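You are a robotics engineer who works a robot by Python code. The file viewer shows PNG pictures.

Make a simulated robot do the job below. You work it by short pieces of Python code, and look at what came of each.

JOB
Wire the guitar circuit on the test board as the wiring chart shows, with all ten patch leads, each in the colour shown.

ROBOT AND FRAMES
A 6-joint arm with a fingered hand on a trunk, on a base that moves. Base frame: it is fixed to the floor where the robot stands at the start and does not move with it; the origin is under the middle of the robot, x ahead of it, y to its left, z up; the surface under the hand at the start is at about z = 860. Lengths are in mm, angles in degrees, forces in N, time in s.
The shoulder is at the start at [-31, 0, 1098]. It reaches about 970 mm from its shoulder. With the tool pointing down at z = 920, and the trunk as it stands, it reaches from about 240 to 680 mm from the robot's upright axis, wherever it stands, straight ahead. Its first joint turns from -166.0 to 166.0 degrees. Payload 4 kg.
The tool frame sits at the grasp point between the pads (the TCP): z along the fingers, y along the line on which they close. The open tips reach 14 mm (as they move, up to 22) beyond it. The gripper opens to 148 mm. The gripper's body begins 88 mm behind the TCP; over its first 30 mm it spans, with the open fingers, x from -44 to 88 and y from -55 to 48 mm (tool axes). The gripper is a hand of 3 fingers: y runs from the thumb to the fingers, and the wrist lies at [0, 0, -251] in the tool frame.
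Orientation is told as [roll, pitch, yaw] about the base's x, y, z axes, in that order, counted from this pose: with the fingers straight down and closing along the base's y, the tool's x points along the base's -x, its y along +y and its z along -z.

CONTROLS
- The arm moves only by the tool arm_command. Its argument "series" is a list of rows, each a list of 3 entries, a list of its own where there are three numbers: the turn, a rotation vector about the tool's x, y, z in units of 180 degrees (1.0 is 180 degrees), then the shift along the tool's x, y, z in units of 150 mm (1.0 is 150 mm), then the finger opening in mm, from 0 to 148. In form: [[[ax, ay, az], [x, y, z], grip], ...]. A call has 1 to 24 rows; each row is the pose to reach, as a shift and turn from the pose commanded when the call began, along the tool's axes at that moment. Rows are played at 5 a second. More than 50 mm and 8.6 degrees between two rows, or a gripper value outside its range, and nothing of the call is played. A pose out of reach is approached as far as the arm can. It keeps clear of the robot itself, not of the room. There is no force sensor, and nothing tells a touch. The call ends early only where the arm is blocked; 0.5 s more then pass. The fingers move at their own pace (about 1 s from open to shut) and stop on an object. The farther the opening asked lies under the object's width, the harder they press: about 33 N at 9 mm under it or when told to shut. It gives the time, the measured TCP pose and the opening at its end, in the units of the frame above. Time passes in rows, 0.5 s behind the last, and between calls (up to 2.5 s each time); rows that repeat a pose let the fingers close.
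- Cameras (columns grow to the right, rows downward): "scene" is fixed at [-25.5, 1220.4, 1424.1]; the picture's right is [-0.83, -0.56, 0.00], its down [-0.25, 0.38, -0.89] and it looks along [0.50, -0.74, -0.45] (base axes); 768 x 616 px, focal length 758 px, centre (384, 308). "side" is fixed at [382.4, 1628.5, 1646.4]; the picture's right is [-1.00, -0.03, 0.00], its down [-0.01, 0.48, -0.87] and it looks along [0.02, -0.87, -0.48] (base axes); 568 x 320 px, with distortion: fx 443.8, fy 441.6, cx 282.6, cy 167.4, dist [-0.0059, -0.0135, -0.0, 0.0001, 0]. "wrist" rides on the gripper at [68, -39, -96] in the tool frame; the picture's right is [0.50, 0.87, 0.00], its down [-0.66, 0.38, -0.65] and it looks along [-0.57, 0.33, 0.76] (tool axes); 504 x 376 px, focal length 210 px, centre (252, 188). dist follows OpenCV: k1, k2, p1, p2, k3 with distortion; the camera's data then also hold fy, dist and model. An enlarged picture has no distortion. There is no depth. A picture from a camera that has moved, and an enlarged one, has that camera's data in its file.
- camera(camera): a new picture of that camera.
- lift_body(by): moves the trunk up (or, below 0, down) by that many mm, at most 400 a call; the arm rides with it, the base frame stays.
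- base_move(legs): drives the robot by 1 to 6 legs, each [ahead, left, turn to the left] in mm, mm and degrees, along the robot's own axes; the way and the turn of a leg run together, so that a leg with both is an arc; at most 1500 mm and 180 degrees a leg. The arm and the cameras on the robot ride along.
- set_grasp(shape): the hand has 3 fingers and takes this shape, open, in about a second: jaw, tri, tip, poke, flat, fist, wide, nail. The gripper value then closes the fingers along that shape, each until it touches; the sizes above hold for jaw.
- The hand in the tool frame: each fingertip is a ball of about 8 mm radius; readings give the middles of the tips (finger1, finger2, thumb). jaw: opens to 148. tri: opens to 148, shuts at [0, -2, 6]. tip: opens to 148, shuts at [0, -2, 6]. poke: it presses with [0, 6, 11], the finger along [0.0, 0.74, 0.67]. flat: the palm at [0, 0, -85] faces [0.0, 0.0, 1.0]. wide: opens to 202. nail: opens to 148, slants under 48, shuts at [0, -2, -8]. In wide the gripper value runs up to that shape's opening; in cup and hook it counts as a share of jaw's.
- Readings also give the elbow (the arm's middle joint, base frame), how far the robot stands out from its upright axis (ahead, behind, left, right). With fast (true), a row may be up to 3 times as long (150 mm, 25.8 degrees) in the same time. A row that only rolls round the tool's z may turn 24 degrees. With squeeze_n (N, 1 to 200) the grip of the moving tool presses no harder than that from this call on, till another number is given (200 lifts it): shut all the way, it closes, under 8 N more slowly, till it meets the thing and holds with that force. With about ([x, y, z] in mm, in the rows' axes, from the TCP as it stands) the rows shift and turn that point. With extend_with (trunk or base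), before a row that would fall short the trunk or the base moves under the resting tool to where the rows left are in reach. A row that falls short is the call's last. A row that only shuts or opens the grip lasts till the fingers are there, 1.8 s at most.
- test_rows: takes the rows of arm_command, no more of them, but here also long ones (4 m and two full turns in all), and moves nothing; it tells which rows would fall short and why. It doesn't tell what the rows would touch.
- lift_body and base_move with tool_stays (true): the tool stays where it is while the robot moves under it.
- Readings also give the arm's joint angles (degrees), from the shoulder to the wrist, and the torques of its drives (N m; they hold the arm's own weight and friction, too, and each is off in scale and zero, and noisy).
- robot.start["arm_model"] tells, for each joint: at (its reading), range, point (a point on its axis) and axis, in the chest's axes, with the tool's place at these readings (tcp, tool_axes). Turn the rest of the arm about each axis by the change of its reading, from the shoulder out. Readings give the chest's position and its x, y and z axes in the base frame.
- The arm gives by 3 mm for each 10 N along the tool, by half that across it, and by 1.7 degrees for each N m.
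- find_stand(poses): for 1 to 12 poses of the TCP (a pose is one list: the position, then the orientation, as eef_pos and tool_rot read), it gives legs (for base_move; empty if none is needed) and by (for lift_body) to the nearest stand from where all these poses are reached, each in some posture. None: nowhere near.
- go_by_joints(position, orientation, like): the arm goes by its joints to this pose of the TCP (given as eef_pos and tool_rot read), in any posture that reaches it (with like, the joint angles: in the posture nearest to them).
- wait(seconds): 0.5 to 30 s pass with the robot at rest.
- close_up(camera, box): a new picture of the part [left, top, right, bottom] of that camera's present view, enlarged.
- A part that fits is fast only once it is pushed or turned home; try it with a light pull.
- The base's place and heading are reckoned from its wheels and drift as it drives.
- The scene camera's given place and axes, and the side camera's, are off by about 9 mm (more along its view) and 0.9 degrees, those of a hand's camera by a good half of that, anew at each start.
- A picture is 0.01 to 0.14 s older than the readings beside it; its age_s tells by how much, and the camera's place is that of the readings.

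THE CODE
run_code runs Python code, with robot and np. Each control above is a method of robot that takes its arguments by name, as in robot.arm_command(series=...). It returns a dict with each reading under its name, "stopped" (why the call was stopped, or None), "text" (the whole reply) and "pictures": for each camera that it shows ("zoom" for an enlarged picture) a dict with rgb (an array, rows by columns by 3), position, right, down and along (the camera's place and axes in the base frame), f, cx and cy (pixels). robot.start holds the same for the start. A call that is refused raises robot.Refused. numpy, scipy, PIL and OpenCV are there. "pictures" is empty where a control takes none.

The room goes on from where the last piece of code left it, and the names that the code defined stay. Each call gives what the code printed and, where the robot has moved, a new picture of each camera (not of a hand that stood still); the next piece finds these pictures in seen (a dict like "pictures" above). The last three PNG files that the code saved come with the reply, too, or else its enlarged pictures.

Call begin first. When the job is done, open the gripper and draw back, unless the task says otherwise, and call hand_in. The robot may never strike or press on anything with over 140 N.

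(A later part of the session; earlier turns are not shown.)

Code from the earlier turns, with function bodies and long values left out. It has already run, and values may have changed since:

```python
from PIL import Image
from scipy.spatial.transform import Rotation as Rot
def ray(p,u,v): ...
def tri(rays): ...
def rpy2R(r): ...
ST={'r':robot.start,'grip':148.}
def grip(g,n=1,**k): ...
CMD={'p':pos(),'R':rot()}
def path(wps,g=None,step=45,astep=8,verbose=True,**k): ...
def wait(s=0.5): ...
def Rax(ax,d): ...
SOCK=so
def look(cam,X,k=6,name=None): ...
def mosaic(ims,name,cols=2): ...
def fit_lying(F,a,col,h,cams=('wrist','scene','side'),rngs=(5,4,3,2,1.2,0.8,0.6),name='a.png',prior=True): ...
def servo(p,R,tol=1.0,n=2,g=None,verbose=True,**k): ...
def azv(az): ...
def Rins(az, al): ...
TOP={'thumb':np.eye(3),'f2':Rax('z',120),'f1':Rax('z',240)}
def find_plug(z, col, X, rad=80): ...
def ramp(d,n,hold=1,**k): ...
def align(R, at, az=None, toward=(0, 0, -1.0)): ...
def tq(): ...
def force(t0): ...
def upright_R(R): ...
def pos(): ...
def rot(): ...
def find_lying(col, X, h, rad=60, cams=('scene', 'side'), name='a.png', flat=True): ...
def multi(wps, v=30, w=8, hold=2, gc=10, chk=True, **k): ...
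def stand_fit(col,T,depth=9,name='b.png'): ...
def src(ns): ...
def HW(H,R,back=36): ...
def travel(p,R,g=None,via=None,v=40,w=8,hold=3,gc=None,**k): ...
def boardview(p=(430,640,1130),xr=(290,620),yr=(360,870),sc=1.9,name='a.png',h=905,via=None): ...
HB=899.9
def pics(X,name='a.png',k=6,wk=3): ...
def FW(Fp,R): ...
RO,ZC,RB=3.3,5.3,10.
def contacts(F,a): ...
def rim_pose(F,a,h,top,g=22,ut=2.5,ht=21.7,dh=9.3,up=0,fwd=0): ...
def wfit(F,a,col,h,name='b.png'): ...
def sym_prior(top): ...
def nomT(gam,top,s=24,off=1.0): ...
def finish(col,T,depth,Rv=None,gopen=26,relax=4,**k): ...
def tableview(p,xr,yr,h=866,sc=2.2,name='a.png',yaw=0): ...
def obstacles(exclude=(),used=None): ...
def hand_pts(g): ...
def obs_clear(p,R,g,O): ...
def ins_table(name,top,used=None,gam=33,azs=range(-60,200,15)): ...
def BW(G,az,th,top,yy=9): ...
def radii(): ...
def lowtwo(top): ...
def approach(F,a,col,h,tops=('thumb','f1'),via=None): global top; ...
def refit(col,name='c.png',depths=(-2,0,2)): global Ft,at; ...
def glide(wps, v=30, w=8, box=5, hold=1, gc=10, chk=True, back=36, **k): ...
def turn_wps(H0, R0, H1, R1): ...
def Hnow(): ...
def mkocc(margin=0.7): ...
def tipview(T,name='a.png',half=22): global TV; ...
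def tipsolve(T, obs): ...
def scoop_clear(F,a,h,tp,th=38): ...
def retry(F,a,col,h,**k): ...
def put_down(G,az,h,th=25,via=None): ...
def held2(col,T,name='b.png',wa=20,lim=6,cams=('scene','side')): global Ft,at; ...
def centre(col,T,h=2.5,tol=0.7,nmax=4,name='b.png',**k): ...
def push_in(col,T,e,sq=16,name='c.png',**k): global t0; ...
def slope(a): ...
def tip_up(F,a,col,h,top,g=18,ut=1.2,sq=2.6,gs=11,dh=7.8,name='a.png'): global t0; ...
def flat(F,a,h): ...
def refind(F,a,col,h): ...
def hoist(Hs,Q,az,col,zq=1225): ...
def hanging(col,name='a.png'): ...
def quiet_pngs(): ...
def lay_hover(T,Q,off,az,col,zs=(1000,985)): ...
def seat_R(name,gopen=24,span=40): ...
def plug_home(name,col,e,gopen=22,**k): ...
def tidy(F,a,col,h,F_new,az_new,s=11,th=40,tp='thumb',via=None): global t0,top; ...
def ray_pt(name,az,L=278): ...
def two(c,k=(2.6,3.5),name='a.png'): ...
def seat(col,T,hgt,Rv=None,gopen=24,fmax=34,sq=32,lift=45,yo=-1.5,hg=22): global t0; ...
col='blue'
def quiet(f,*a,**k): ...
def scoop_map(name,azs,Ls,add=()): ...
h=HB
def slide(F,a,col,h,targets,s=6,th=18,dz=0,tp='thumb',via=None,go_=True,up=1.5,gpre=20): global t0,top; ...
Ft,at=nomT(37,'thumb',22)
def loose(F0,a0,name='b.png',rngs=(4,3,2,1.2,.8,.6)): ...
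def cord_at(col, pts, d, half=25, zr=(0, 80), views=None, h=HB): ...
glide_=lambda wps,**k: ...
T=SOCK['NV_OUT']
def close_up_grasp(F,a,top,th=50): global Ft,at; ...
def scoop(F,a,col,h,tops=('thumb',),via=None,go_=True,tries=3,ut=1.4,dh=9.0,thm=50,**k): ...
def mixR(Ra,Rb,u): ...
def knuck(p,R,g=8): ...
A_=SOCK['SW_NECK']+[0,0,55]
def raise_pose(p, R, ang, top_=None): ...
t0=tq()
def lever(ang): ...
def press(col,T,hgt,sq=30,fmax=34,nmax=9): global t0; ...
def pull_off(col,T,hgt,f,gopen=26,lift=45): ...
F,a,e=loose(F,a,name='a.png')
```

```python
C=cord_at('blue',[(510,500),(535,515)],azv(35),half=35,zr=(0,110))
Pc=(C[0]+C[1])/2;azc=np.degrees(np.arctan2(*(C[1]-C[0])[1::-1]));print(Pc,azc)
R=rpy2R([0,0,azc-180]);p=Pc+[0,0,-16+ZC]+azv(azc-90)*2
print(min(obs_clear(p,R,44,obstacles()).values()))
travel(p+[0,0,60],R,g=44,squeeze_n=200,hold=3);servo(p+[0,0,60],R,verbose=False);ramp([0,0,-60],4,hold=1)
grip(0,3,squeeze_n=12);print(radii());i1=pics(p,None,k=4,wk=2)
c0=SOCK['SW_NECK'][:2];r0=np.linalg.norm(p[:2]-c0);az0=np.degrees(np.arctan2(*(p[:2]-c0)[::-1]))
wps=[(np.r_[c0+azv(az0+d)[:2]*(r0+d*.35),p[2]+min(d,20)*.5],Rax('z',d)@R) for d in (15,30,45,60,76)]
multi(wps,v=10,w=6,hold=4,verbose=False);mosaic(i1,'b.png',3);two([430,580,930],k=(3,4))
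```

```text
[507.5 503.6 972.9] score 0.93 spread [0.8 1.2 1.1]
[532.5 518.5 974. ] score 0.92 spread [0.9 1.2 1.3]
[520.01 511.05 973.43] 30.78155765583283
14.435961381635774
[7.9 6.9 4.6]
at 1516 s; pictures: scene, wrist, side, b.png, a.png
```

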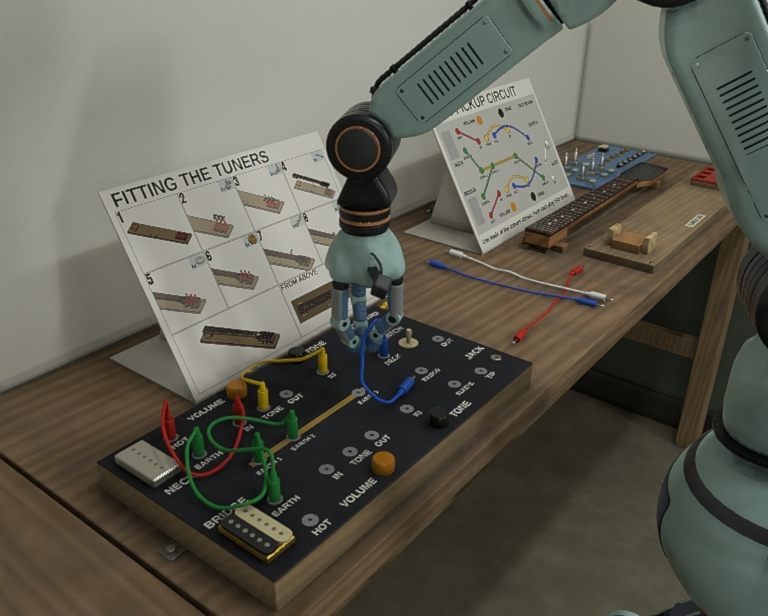

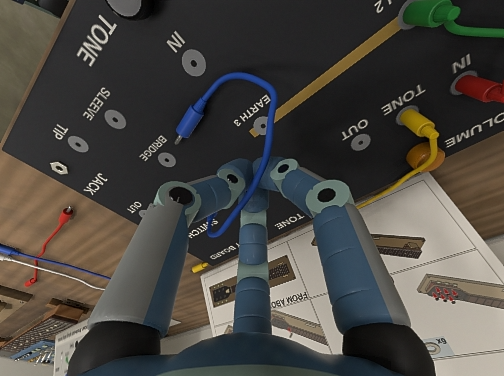

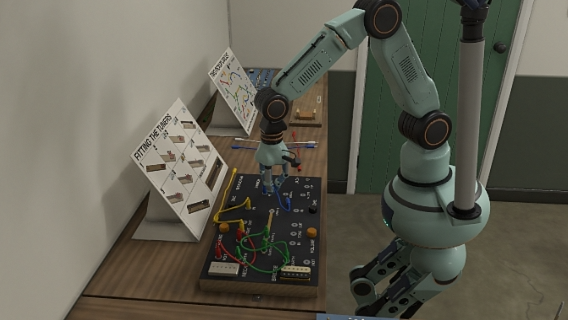

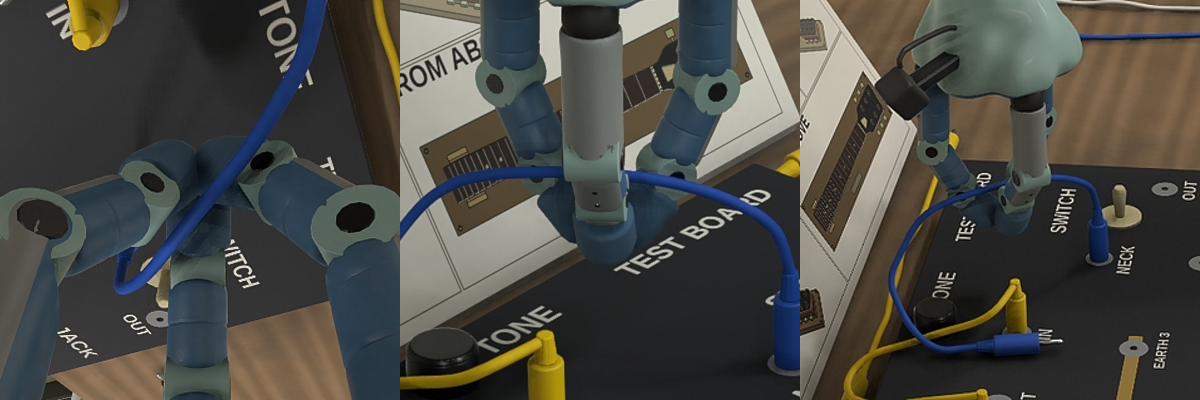

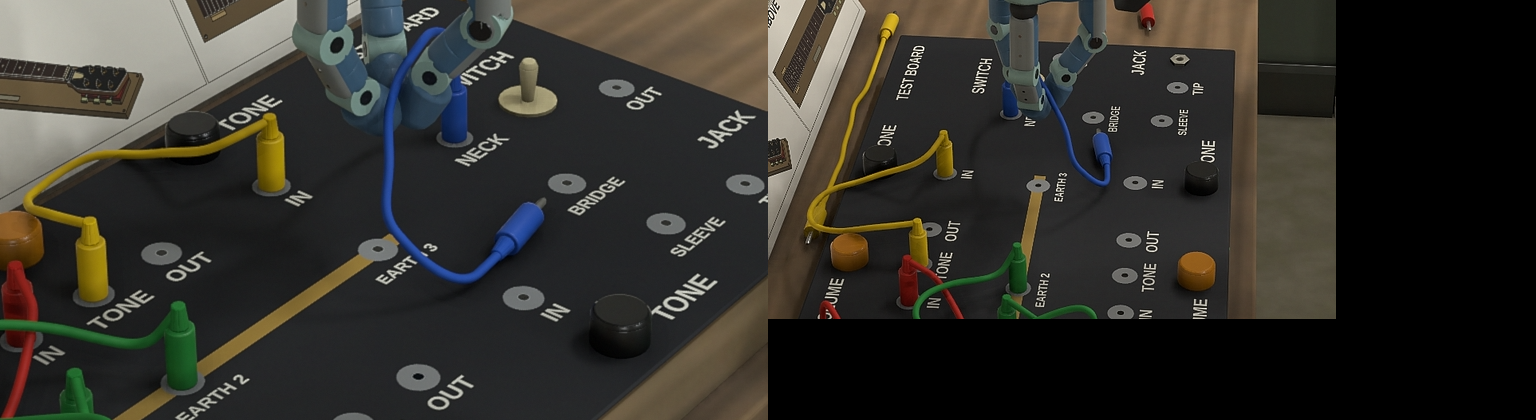

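```python
multi([(np.r_[c0+azv(az0+d)[:2]*(r0+76*.35),p[2]+10],Rax('z',d)@R) for d in (64,)],v=10,w=6,hold=2,verbose=False)
grip(34,3,squeeze_n=200);ramp([0,0,75],5,hold=2)
im=boardview((430,570,1090),(310,580),(420,700),3,'a.png')
def spot(col,X,rad=45,h=HB,name='b.png',cams=('scene','side','wrist')):
    X=np.r_[X[:2],h+6];zs=[look(c,X,{'scene':4.5,'side':5,'wrist':2.6}[c]) for c in cams];c=tri([ray(q,*find_plug(q,col,X,rad)) for q in zs]);print(c[0].round(1),np.round(c[1],1))
    return find_lying(col,c[0][:2],h+6,rad=12,name=name)
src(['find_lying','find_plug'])
```

```text
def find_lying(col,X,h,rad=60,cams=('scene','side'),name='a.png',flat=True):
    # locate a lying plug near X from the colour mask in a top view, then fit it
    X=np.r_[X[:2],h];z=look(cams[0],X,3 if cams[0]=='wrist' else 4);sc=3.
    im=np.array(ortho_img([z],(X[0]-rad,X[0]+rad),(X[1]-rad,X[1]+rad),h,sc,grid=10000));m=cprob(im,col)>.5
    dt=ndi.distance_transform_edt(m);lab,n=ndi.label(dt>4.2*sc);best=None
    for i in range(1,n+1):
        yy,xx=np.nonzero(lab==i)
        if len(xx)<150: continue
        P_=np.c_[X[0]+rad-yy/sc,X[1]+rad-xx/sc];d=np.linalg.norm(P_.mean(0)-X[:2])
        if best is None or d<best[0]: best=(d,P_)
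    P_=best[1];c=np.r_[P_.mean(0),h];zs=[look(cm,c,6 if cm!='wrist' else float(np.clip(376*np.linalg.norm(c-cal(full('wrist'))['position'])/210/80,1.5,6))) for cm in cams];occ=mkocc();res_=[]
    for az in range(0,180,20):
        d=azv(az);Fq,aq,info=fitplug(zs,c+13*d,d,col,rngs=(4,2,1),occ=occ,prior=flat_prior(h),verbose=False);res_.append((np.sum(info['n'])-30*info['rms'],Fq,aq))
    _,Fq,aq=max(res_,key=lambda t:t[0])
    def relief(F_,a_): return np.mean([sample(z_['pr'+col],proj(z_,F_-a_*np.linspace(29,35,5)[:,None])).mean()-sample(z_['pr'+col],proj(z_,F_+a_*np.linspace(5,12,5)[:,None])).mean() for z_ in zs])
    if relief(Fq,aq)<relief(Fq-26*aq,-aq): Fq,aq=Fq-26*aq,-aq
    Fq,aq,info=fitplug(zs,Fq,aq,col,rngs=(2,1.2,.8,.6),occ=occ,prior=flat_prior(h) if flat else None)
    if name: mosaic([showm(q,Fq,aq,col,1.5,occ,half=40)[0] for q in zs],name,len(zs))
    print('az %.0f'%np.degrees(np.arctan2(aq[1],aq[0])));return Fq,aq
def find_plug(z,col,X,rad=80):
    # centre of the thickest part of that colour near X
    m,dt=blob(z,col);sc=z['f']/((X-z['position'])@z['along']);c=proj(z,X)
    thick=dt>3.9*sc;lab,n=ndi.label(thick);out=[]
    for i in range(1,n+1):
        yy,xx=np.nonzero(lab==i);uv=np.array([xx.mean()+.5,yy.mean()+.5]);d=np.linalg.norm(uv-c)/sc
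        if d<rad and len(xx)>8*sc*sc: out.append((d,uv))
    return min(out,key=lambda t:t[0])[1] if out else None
at 1523 s; pictures: scene, wrist, side, a.png
```

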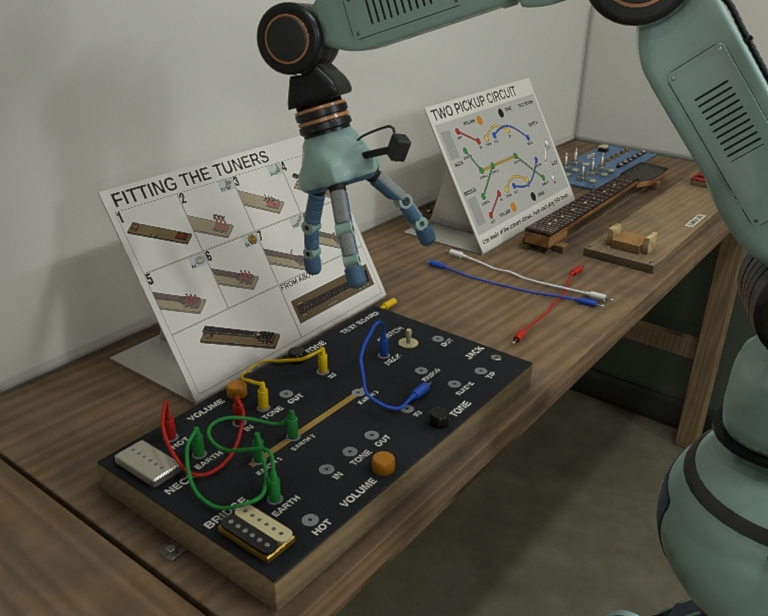

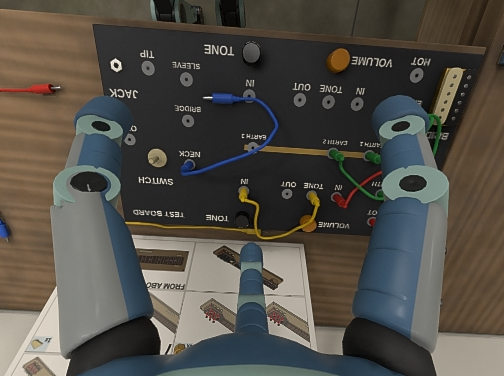

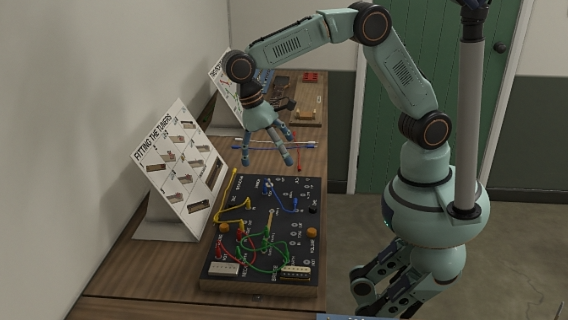

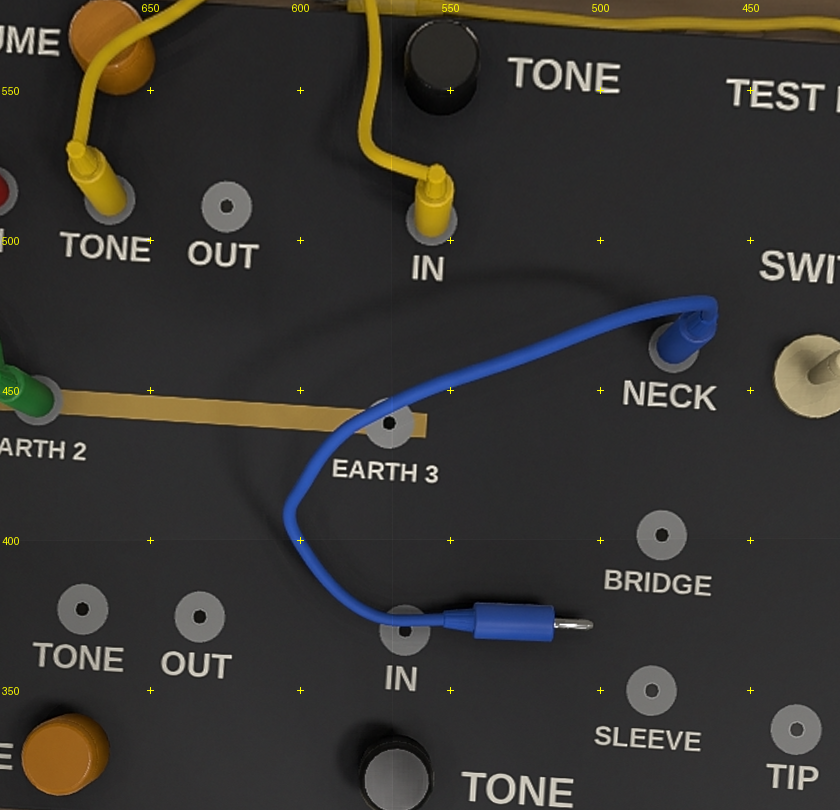

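```python
F,a,info=fit_lying([372,516,h+6],azv(-91),col,h+6,name=None);F,a=flat(F,a,h)
c=scoop_clear(F,a,h,'thumb',44);G=F-a*13;G[2]=h+10;cp=min(obs_clear(*BW(G,-91,20,'thumb',yy=10.5),20,obstacles()).values());print(c,cp)
if c<6 and cp>4:
    F,a,ok=slide(F,a,col,h,[([388,518],-95)],s=13,th=20);print(ok,scoop_clear(F,a,h,'thumb',44));two(F+[30,30,10],k=(4,5),name='a.png')
```

```text
fit F [372.32 516.25 905.99] a [-0.05 -1.    0.  ] [[28, 14, 0, 0], [28, 21, 0, 0], [28, 21, 0, 0]] 0.18
clear {'kBT': 4}
4 12.8121967267288
fit F [372.29 515.3  905.9 ] a [-0.03 -1.   -0.  ] [[5, 8, 0, 0]] 0.04
[[-10.8, -16.9, 17.6], [-12.1, 19.6, 17.3], [17.7, 1.4, 28.5]]
down [2.1 1.1 5.8] [[-14.5, -16.6, 9.7], [-13.5, 18.3, 9.3], [16.4, 1.4, 19.8]]
[13.6 11.8 10.8]
[13.  11.6 10.8] [-0.4 -0.4 -1.2]
fit F [388.  518.  905.9] a [-0.09 -1.    0.  ] [[0, 0, 0, 0]] 0.0
clear {}
False 17
at 1534 s; pictures: scene, wrist, side, a.png
```

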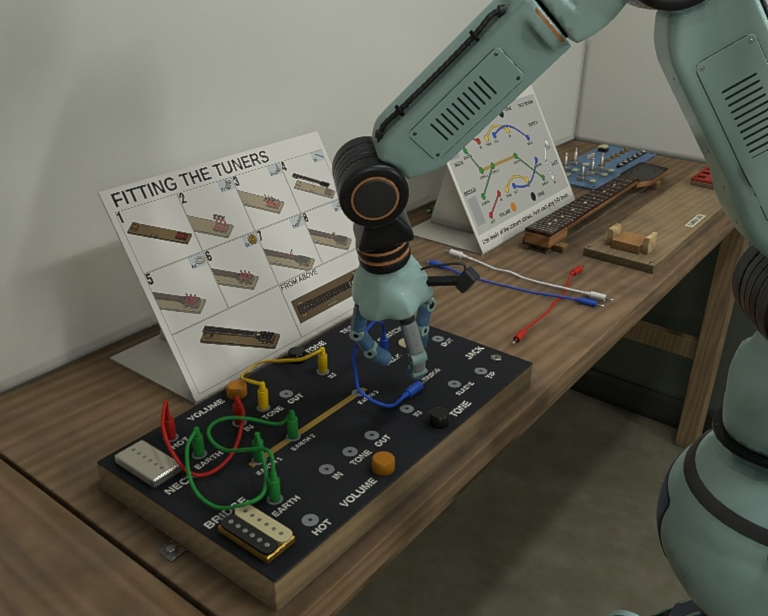

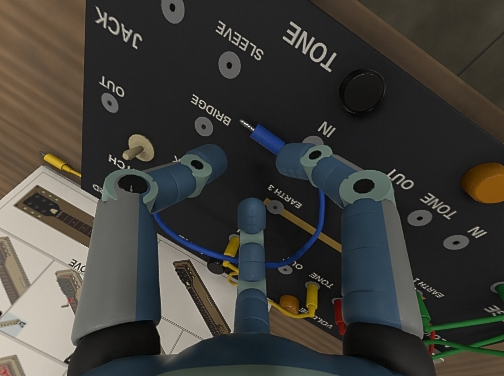

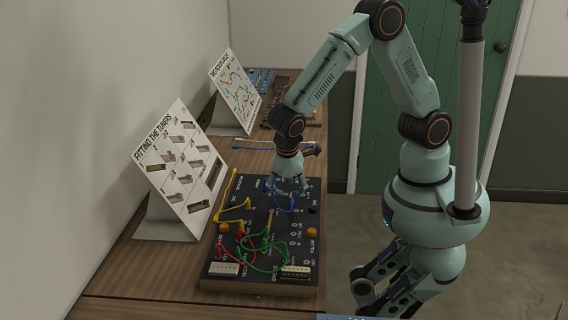

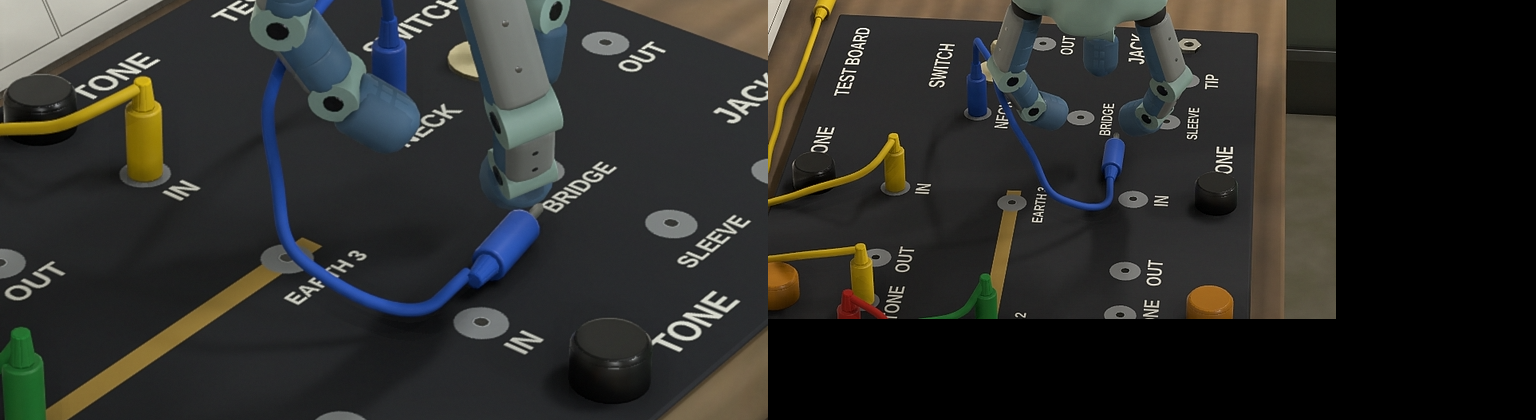

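```python
wait(1.0)
F,a=find_lying(col,[378,528],h+6,rad=35,cams=('wrist','side'),name='a.png');F,a=flat(F,a,h);print([quiet(scoop_clear,F,a,h,'thumb',t) for t in (38,44,50)])
```

```text
fit F [371.51 518.4  906.51] a [-0.08 -0.99  0.08] [[28, 15, 0, 0], [28, 19, 0, 0]] 0.53
az -95
[6, 5, 3]
at 1537 s; pictures: scene, wrist, side, a.png
```

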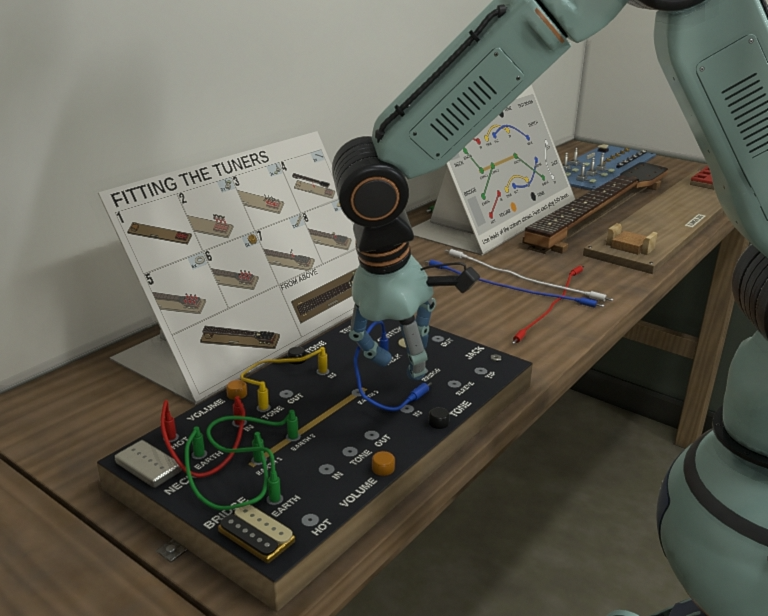

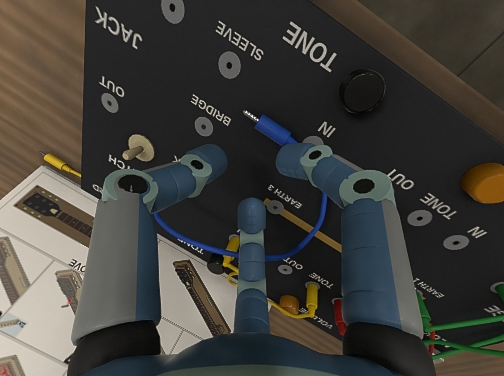

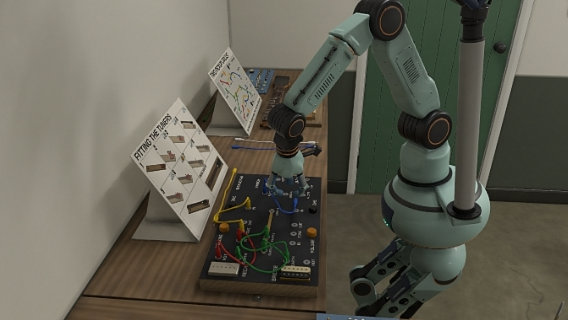

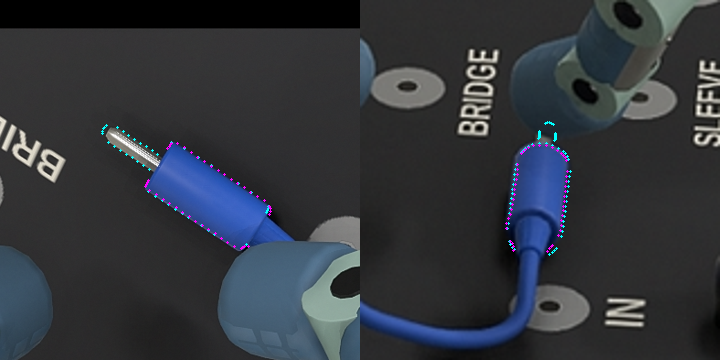

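```python
wait(1.5);p,R=rim_pose(F,a,h,'thumb',up=35);multi([(p,R)],g=36,hold=3,chk=False,verbose=False);F,a=wfit(F,a,col,h,None)
c=scoop_clear(F,a,h,'thumb',44);print(c)
if c>=3:
    DAZ=-4;F,a,ok=scoop(F,a,col,h,go_=False,tries=2,thm=44);print(ok);DAZ=0;Image.new('RGB',(8,8)).save('a.png')
```

```text
fit F [372.84 518.01 905.9 ] a [-0.06 -1.   -0.  ] [[28, 11, 0, 0]] 0.08
clear {'kBT': 5}
5
fit F [371.81 517.96 905.9 ] a [-0.06 -1.   -0.  ] [[16, 4, 0, 0]] 0.07
 pressed 4.4 [[-26.8, -14.8, 9.6], [-28.8, 20.0, 9.3], [0.4, 1.4, 18.9]]
F [371.5 516.3 904.4] slope 10.7 az -95.7 [[18, 8, 0, 0], [8, 8, 0, 0], [14, 14, 0, 0]] 0.28
  s [23.5 26.6 -0.8] dist [16.  18.8 14.4] gaps [ 86.  88. 186.] angle to tool 62 r [15.  18.1 16.2]
F [371.7 515.6 904.9] slope 19.5 az -94.4 [[19, 7, 0, 0], [10, 8, 0, 0], [15, 16, 0, 0]] 0.26
  s [23.2 25.5  0.4] dist [16.3 18.8 15.4] gaps [100.  96. 164.] angle to tool 53 r [15.  18.1 17. ]
 tipped, force 4.0
 closed 7.9 [[-22.4, -15.7, 11.1], [-21.4, 16.3, 12.1], [6.1, 0.6, 19.1]]
F [371.8 515.6 905.1] slope 18.9 az -94.2 [[18, 5, 0, 0], [9, 6, 0, 0], [11, 10, 0, 0]] 0.22
  s [25.2 24.8  0.9] dist [16.2 16.  14.4] gaps [ 92. 100. 167.] angle to tool 54 r [15.8 15.3 15.7]
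try 0 ok
tilt 44
tilt1 [14.3 15.1 13.9] [ 0.7 -0.3 -3.5]
g8 [13.6 13.9 13.9]
tilt2 [13.6 13.9 13.9] [ 0.6 -0.1 -3.2] [15.3 15.6]
g5 [13.5 13.3 11.9]
lifted [11.6 12.2  9.9]
g2 [11.6 12.2  9.9]
F [375.5 513.8 925.7] slope 12.9 az -92.8 [[9, 6, 0, 0], [4, 6, 0, 0], [0, 0, 0, 0]] 0.12
  s [22.7 21.  12.6] dist [13.1 14.9 14.7] gaps [ 99. 104. 157.] angle to tool 33 r [11.6 12.2  9.9]
True
at 1551 s; pictures: scene, wrist, side, b.png, c.png, a.png
```

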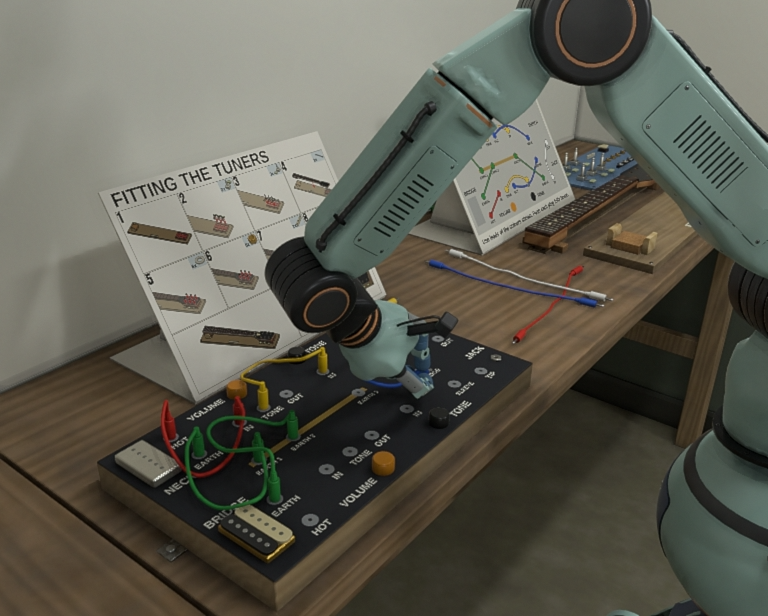

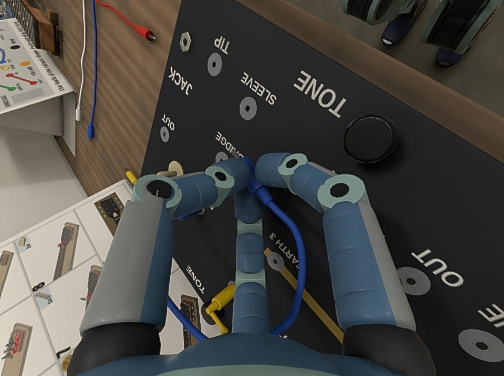

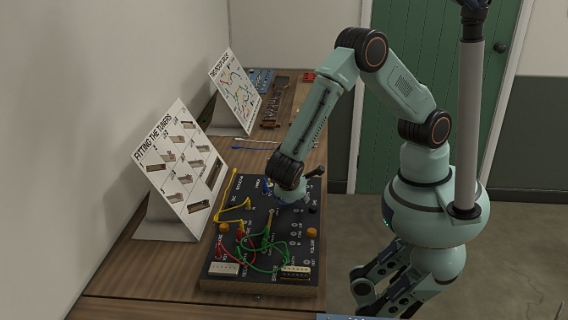

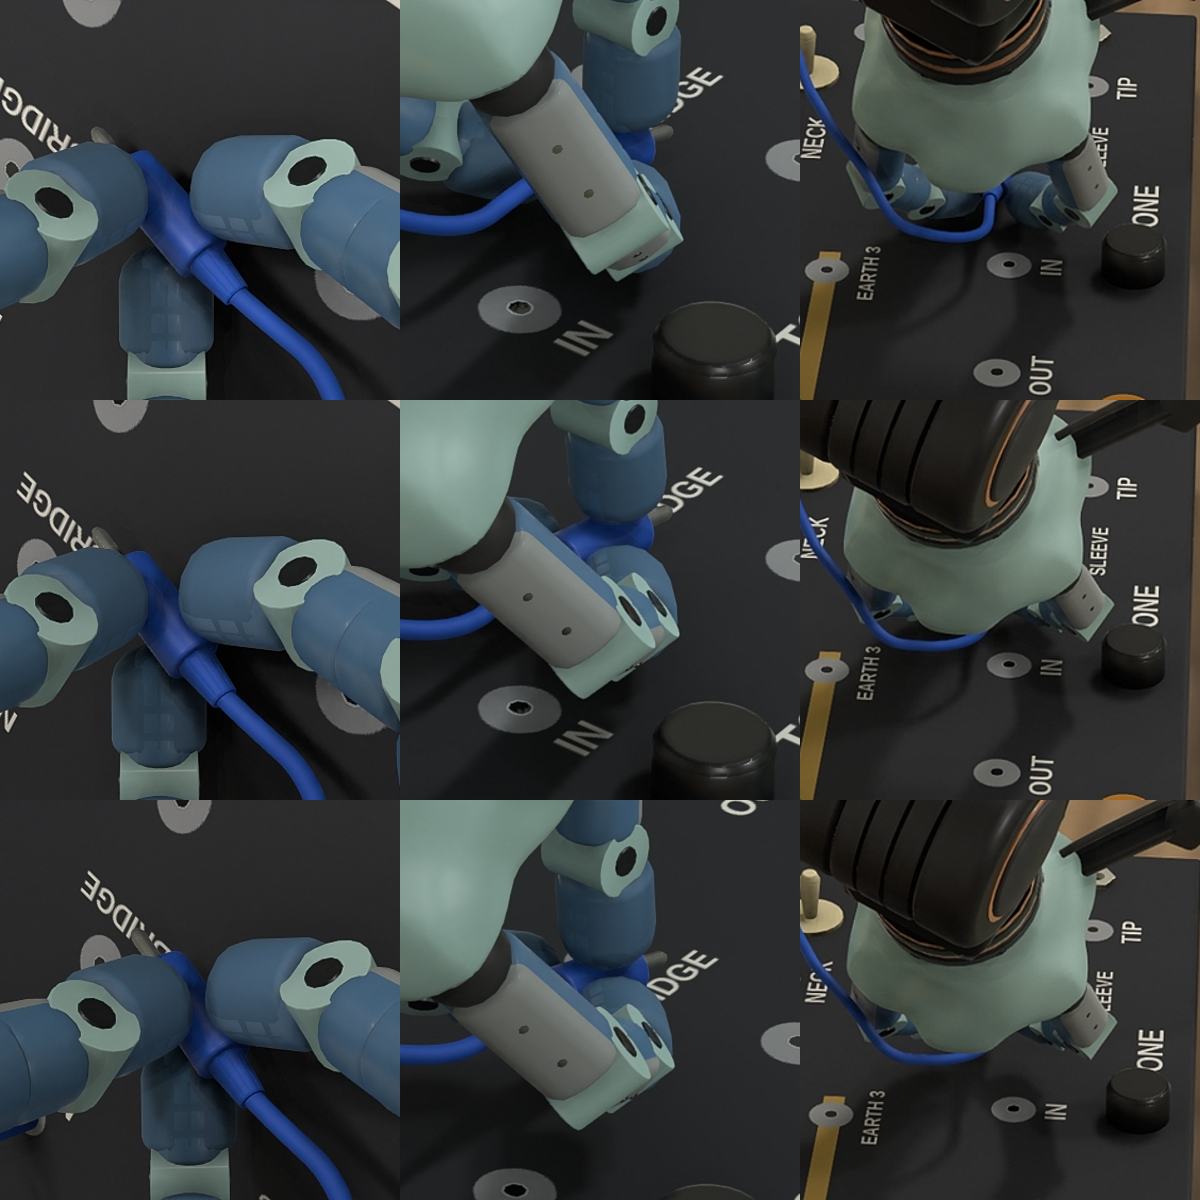

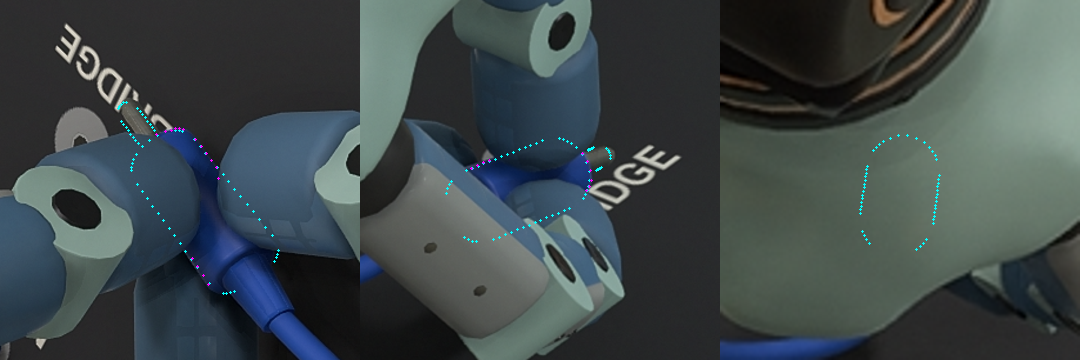

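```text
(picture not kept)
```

```python
Rv0=upright_R(rot());Ri=align(rot(),at,62);Rv1=upright_R(Ri)
wps=[HW([390,565,965],mixR(rot(),Rv0,.3)),HW([450,600,998],Rv1),HW([505,620,985],Ri),FW(T+[0,0,25.7],Ri)]
glide(wps,v=22,w=8,box=2,hold=2,squeeze_n=12);print(radii())
F,a,e,ok=centre(col,T);print(ok,e,radii())
def enter(col,T,e,ang=11,depth=4.5):
    global t0
    t0=tq();ramp([0,0,-e[2]-depth],2,hold=1);F,a,e=loose(pos()+rot()@Ft,rot()@at,name='a.png');print(force(t0).round(1));s,gp=contacts(F,a)
    if e[2]>-1.8: return F,a,e,False
    if ang: lever(ang);F,a,e=loose(F,a);print(force(t0).round(1));s,gp=contacts(F,a)
    return F,a,e,True
if ok: F,a,e,ok=enter(col,T,e)
```

```text
[10.8 11.7  9.1]
tip-hole [ 1.5 -1.6 13.6] a [-0.01  0.01 -1.  ] [17 23] 0.05 sd [0.2  0.37 0.13] shift [ 0.7  1.6 -0.4] 
tip-hole [0.3 0.3 1. ] a [-0.01  0.01 -1.  ] [16 23] 0.09 sd [0.14 0.16 0.15] shift [-1.7 -1.7 -0.4] 
True [0.28 0.3  0.98] [10.8 11.7  9.1]
tip-hole [-0.3 -1.  -2.3] a [-0.03 -0.05 -1.  ] [15 22 13] 0.13 [12.1 11.7  9.1]
[ 0.1 -0.8  3.2]
  s [21.7 19.  10.7] dist [13.  15.3 13.8] gaps [ 94. 102. 164.] angle to tool 37 r [12.1 11.7  9.1]
tip-hole [-0.8  1.9 -0.9] a [-0.04  0.02 -1.  ] [ 3 16 16] 0.15 [12.1 11.7  8.3]
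[-0.6 -0.1  1.3]
  s [20.3 19.9 14.3] dist [13.3 15.6 13.5] gaps [154.  97. 109.] angle to tool 22 r [12.1 11.7  8.3]
at 1557 s; pictures: scene, wrist, side, a.png, b.png
```

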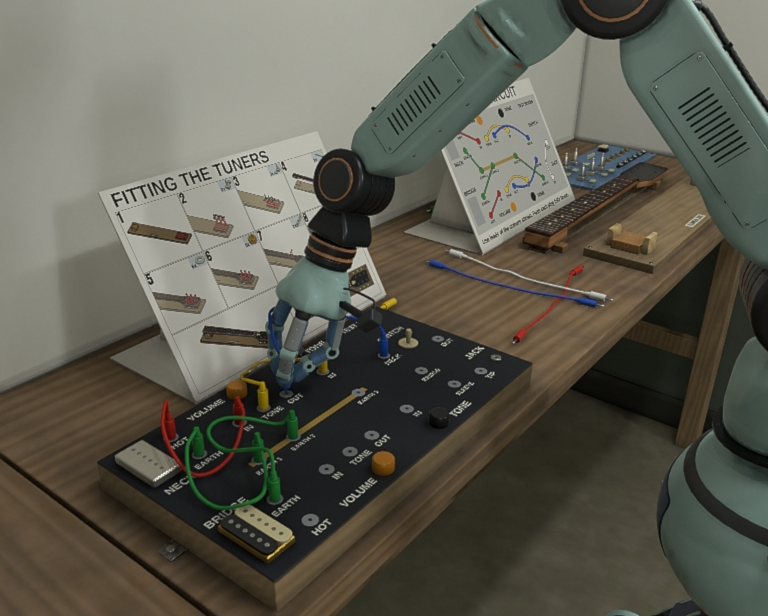

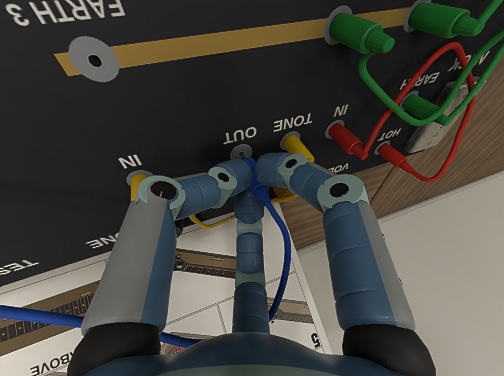

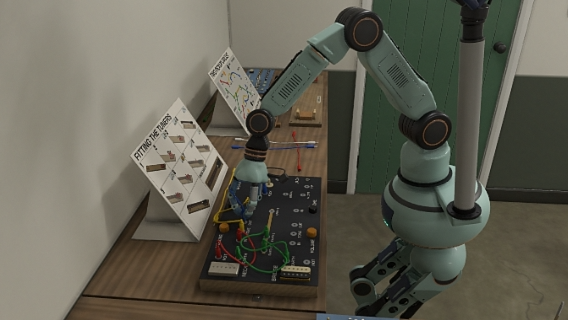

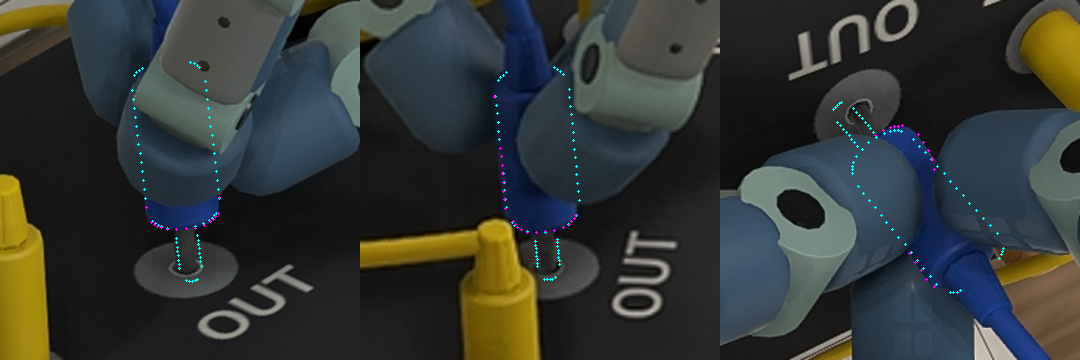

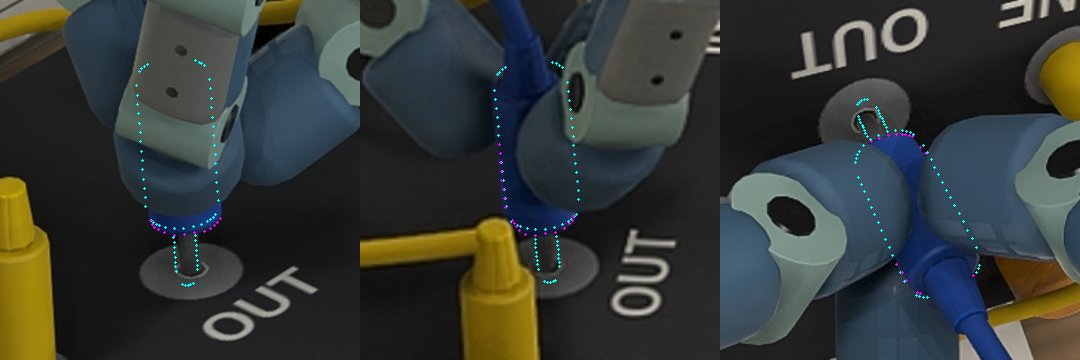

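```python
def push2(col,T,a,hgt,fmax=15,goal=6.2,nmax=5,bias=0.035,**k):
    u=np.r_[rot()[:2,2],0];u/=np.linalg.norm(u)
    for i in range(nmax):
        lat=(a[:2]-bias*u[:2])*22;lat*=min(1,2.0/max(1e-6,np.linalg.norm(lat)))*(np.linalg.norm(lat)>0.5)
        ramp(np.r_[lat,-3.5],2,hold=0,**k);f=force(t0);Fs,a,info=stand_fit(col,T,13.7-hgt+2,name='c.png');hgt=Fs[2]-T[2];print('   force',f.round(1),radii())
        if hgt<goal or f[2]>fmax or np.linalg.norm(a[:2])>0.13: break
    return a,hgt,f
a,hgt,f=push2(col,T,a,11.5);quiet_pngs()
```

```text
standing: front height 9.48 a [ 0.02  0.   -1.  ] [[1, 13, 0, 0], [7, 13, 0, 0]] 0.13
   force [-0.3  0.4  6. ] [11.6 11.3  8.3]
  standing: front height 6.11 a [ 0.  0. -1.] [[0, 13, 0, 0], [5, 11, 0, 0]] 0.13
   force [-0.3 -0.1  9. ] [11.6 11.3  8.3]
at 1558 s; pictures: scene, wrist, side, c.png, a.png, b.png
```

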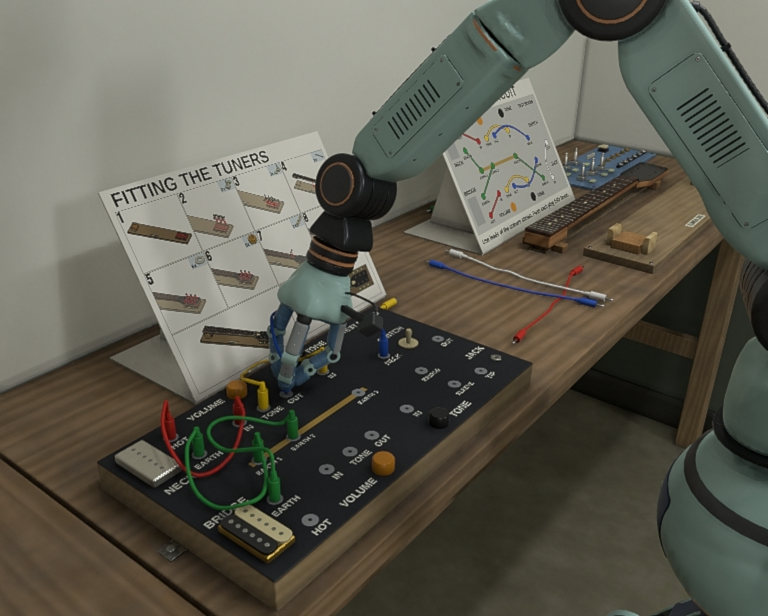

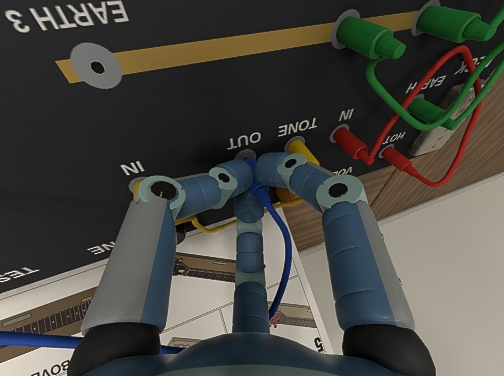

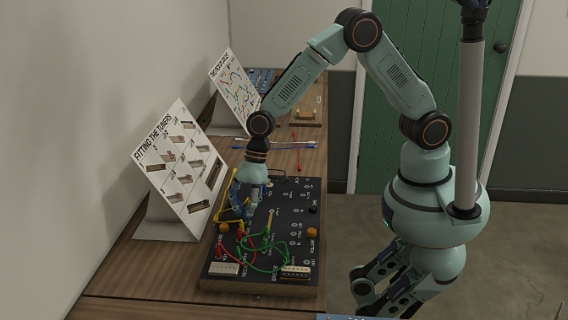

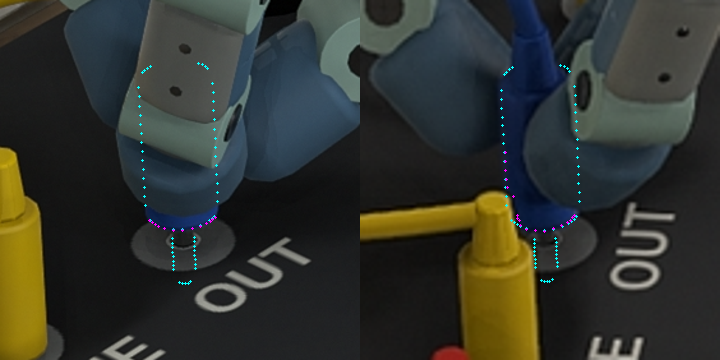

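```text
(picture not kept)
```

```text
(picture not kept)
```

```python
a,hgt,f=push2(col,T,a,hgt,fmax=17,goal=0.6,nmax=3,bias=0,squeeze_n=17)
ramp([0,0,f[2]*.25],1,hold=0);grip(22,2)
Fs,as_,info=stand_fit(col,T,13.7-hgt,name='b.png')
```

```text
standing: front height 5.05 a [-0.02 -0.01 -1.  ] [[0, 13, 0, 0], [4, 10, 0, 0]] 0.14
   force [-1.3 -0.4 13.5] [11.7 11.3  7.7]
  standing: front height 4.32 a [-0.11 -0.19 -0.98] [[0, 7, 0, 0], [13, 11, 0, 0]] 1.13
   force [-2.2 -0.6 14.7] [12.2 12.3  6.6]
  standing: front height 3.67 a [-0.1  -0.19 -0.98] [[0, 3, 0, 0], [12, 14, 0, 0]] 1.13
at 1562 s; pictures: scene, wrist, side, c.png, b.png
```

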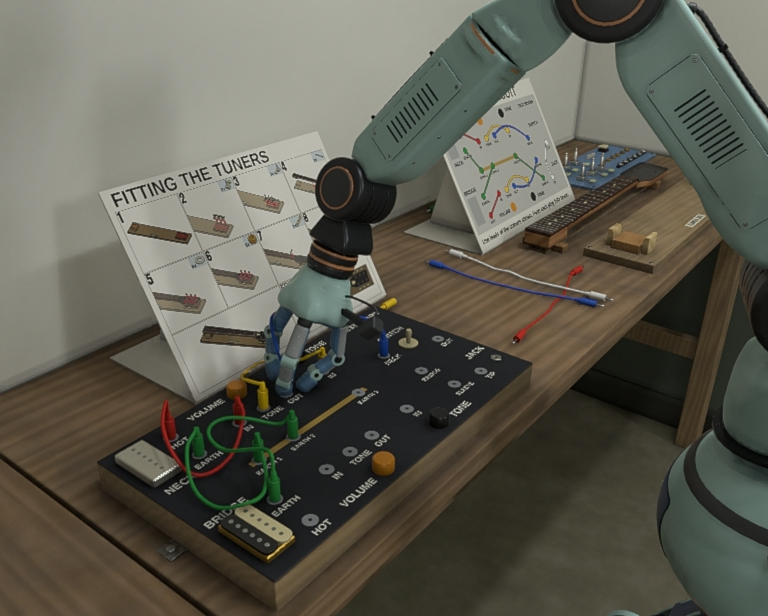

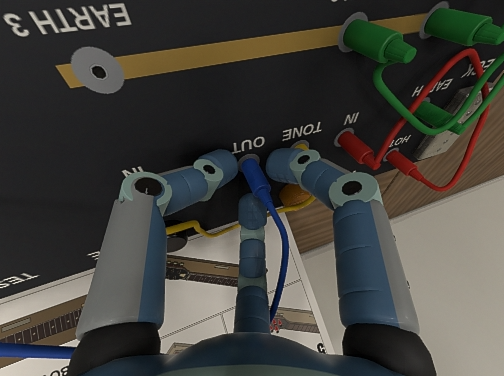

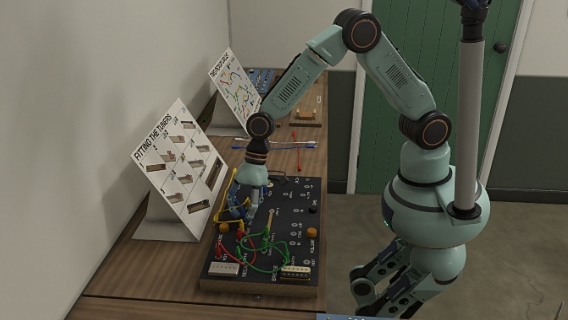

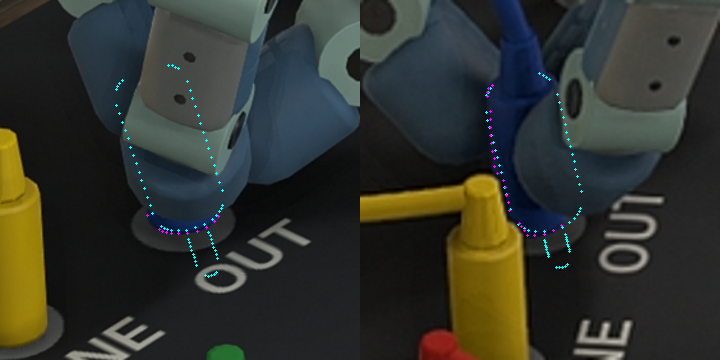

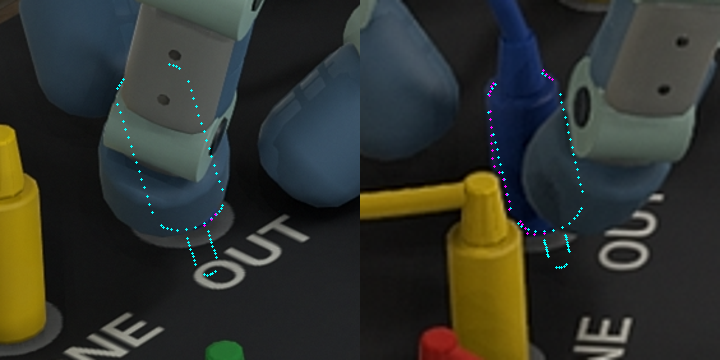

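```python
ramp([0,0,4],1,hold=0)
Rv=Rax('z',22)@upright_R(CMD['R']);print({k:round(v) for k,v in obs_clear(T+[0,0,25],Rv,28,obstacles(['NV_OUT'])).items() if v<20})
Fs,as_,info=seat(col,T,4.0,Rv=Rv,gopen=22,sq=28,lift=8)
```

```text
{'NV_TONE': 14, 'kNV': 17}
  standing: front height 0.95 a [-0.02 -0.07 -1.  ] [[5, 13, 0, 0], [5, 7, 0, 0]] 0.51
   grip force [1.5 3.8 2.5] [10.5  2.7  8.5]
  standing: front height 0.92 a [-0.04 -0.04 -1.  ] [[6, 13, 0, 0], [5, 7, 0, 0]] 0.52
   grip force [1.6 4.7 4.7] [9.6 2.7 8.5]
  standing: front height 0.93 a [-0.05 -0.03 -1.  ] [[6, 13, 0, 0], [5, 7, 0, 0]] 0.52
   grip force [2.3 6.4 6.1] [9.6 3.  6.4]
  standing: front height 0.93 a [-0.06 -0.01 -1.  ] [[5, 13, 0, 0], [6, 7, 0, 0]] 0.49
   force [ 0.2  0.2 16. ] slip -2.4
  standing: front height 3.00 a [-0.01 -0.23 -0.97] [[4, 13, 0, 0], [0, 5, 0, 0]] 0.38
   force [-1.6 -0.7 21.9] slip 1.2
  standing: front height 1.11 a [-0.08 -0.05 -1.  ] [[14, 15, 0, 0], [22, 15, 0, 0]] 0.21
at 1573 s; pictures: scene, wrist, side, c.png, a.png
```

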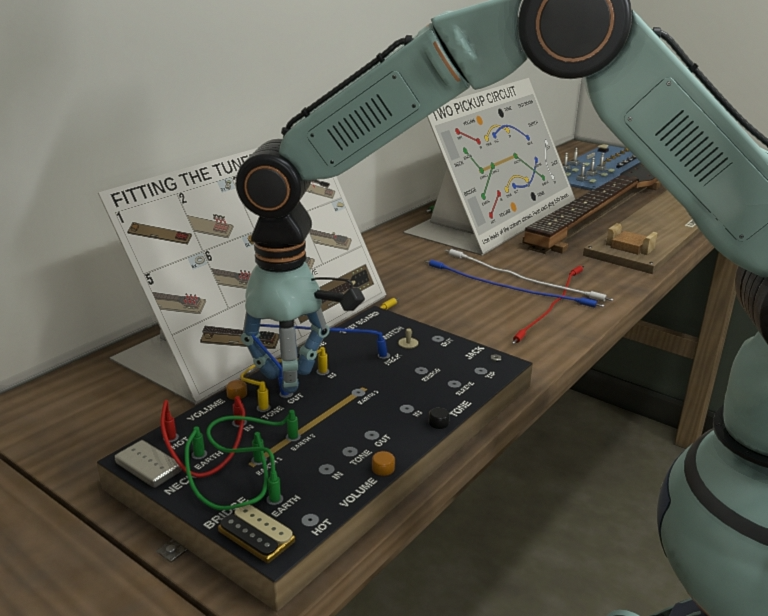

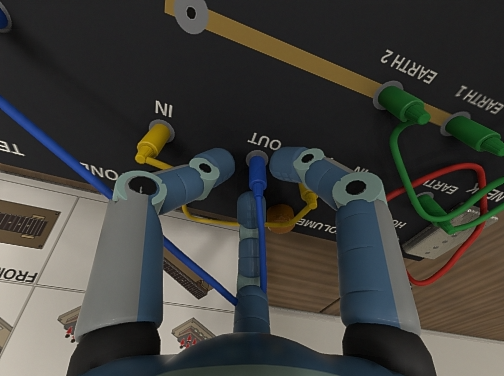

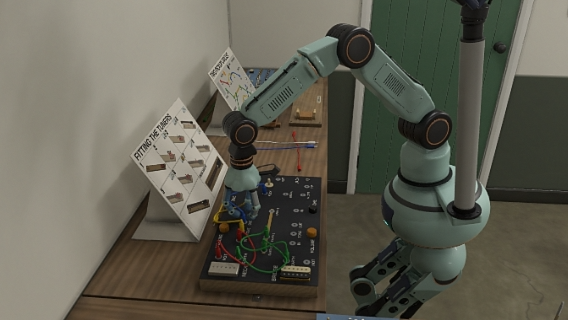

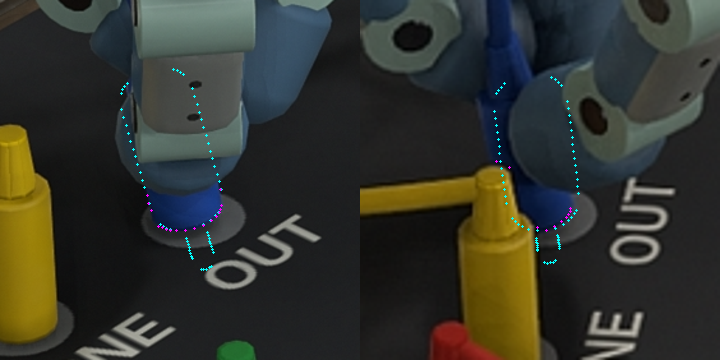

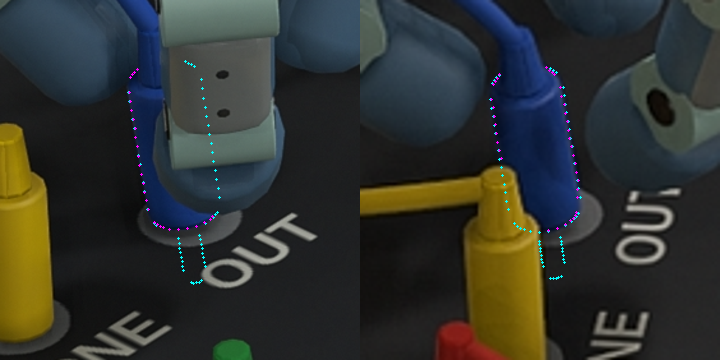

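```python
Rb=Rins(55,30)@TOP['thumb'];print(Rb[:,2],Ri[:,2],np.degrees(np.linalg.norm(Rot.from_matrix(Rb.T@Ri).as_rotvec())))
Rb=Rax('z',-7)@Ri;p=T+[0,0,36]+azv(55)*-2
O=obstacles(['NV_OUT'])
for u in (.33,.66,1): print({k:round(v) for k,v in obs_clear(pos()+(p-pos())*u,mixR(rot(),Rb,u),24,O).items() if v<15},np.linalg.norm(knuck(pos()+(p-pos())*u,mixR(rot(),Rb,u),24)-A_,axis=1).round())
multi([(p,Rb)],w=7,hold=1,g=24,verbose=False);two([500,560,940],k=(3.5,4.5),name='b.png')
multi([(p-Rb[:,2]*40+[0,0,5],Rb)],v=10,hold=1,g=16,verbose=False);two([500,560,940],k=(3.5,4.5),name='a.png')
```

```text
[ 0.29  0.41 -0.87] [ 0.26  0.49 -0.83] 5.8103126922870105
{'NV_TONE': 14} [184. 175. 101.]
{'NV_TONE': 11} [181. 160.  99.]
{'NV_TONE': 8} [178. 144. 103.]
at 1577 s; pictures: scene, wrist, side, b.png, a.png
```

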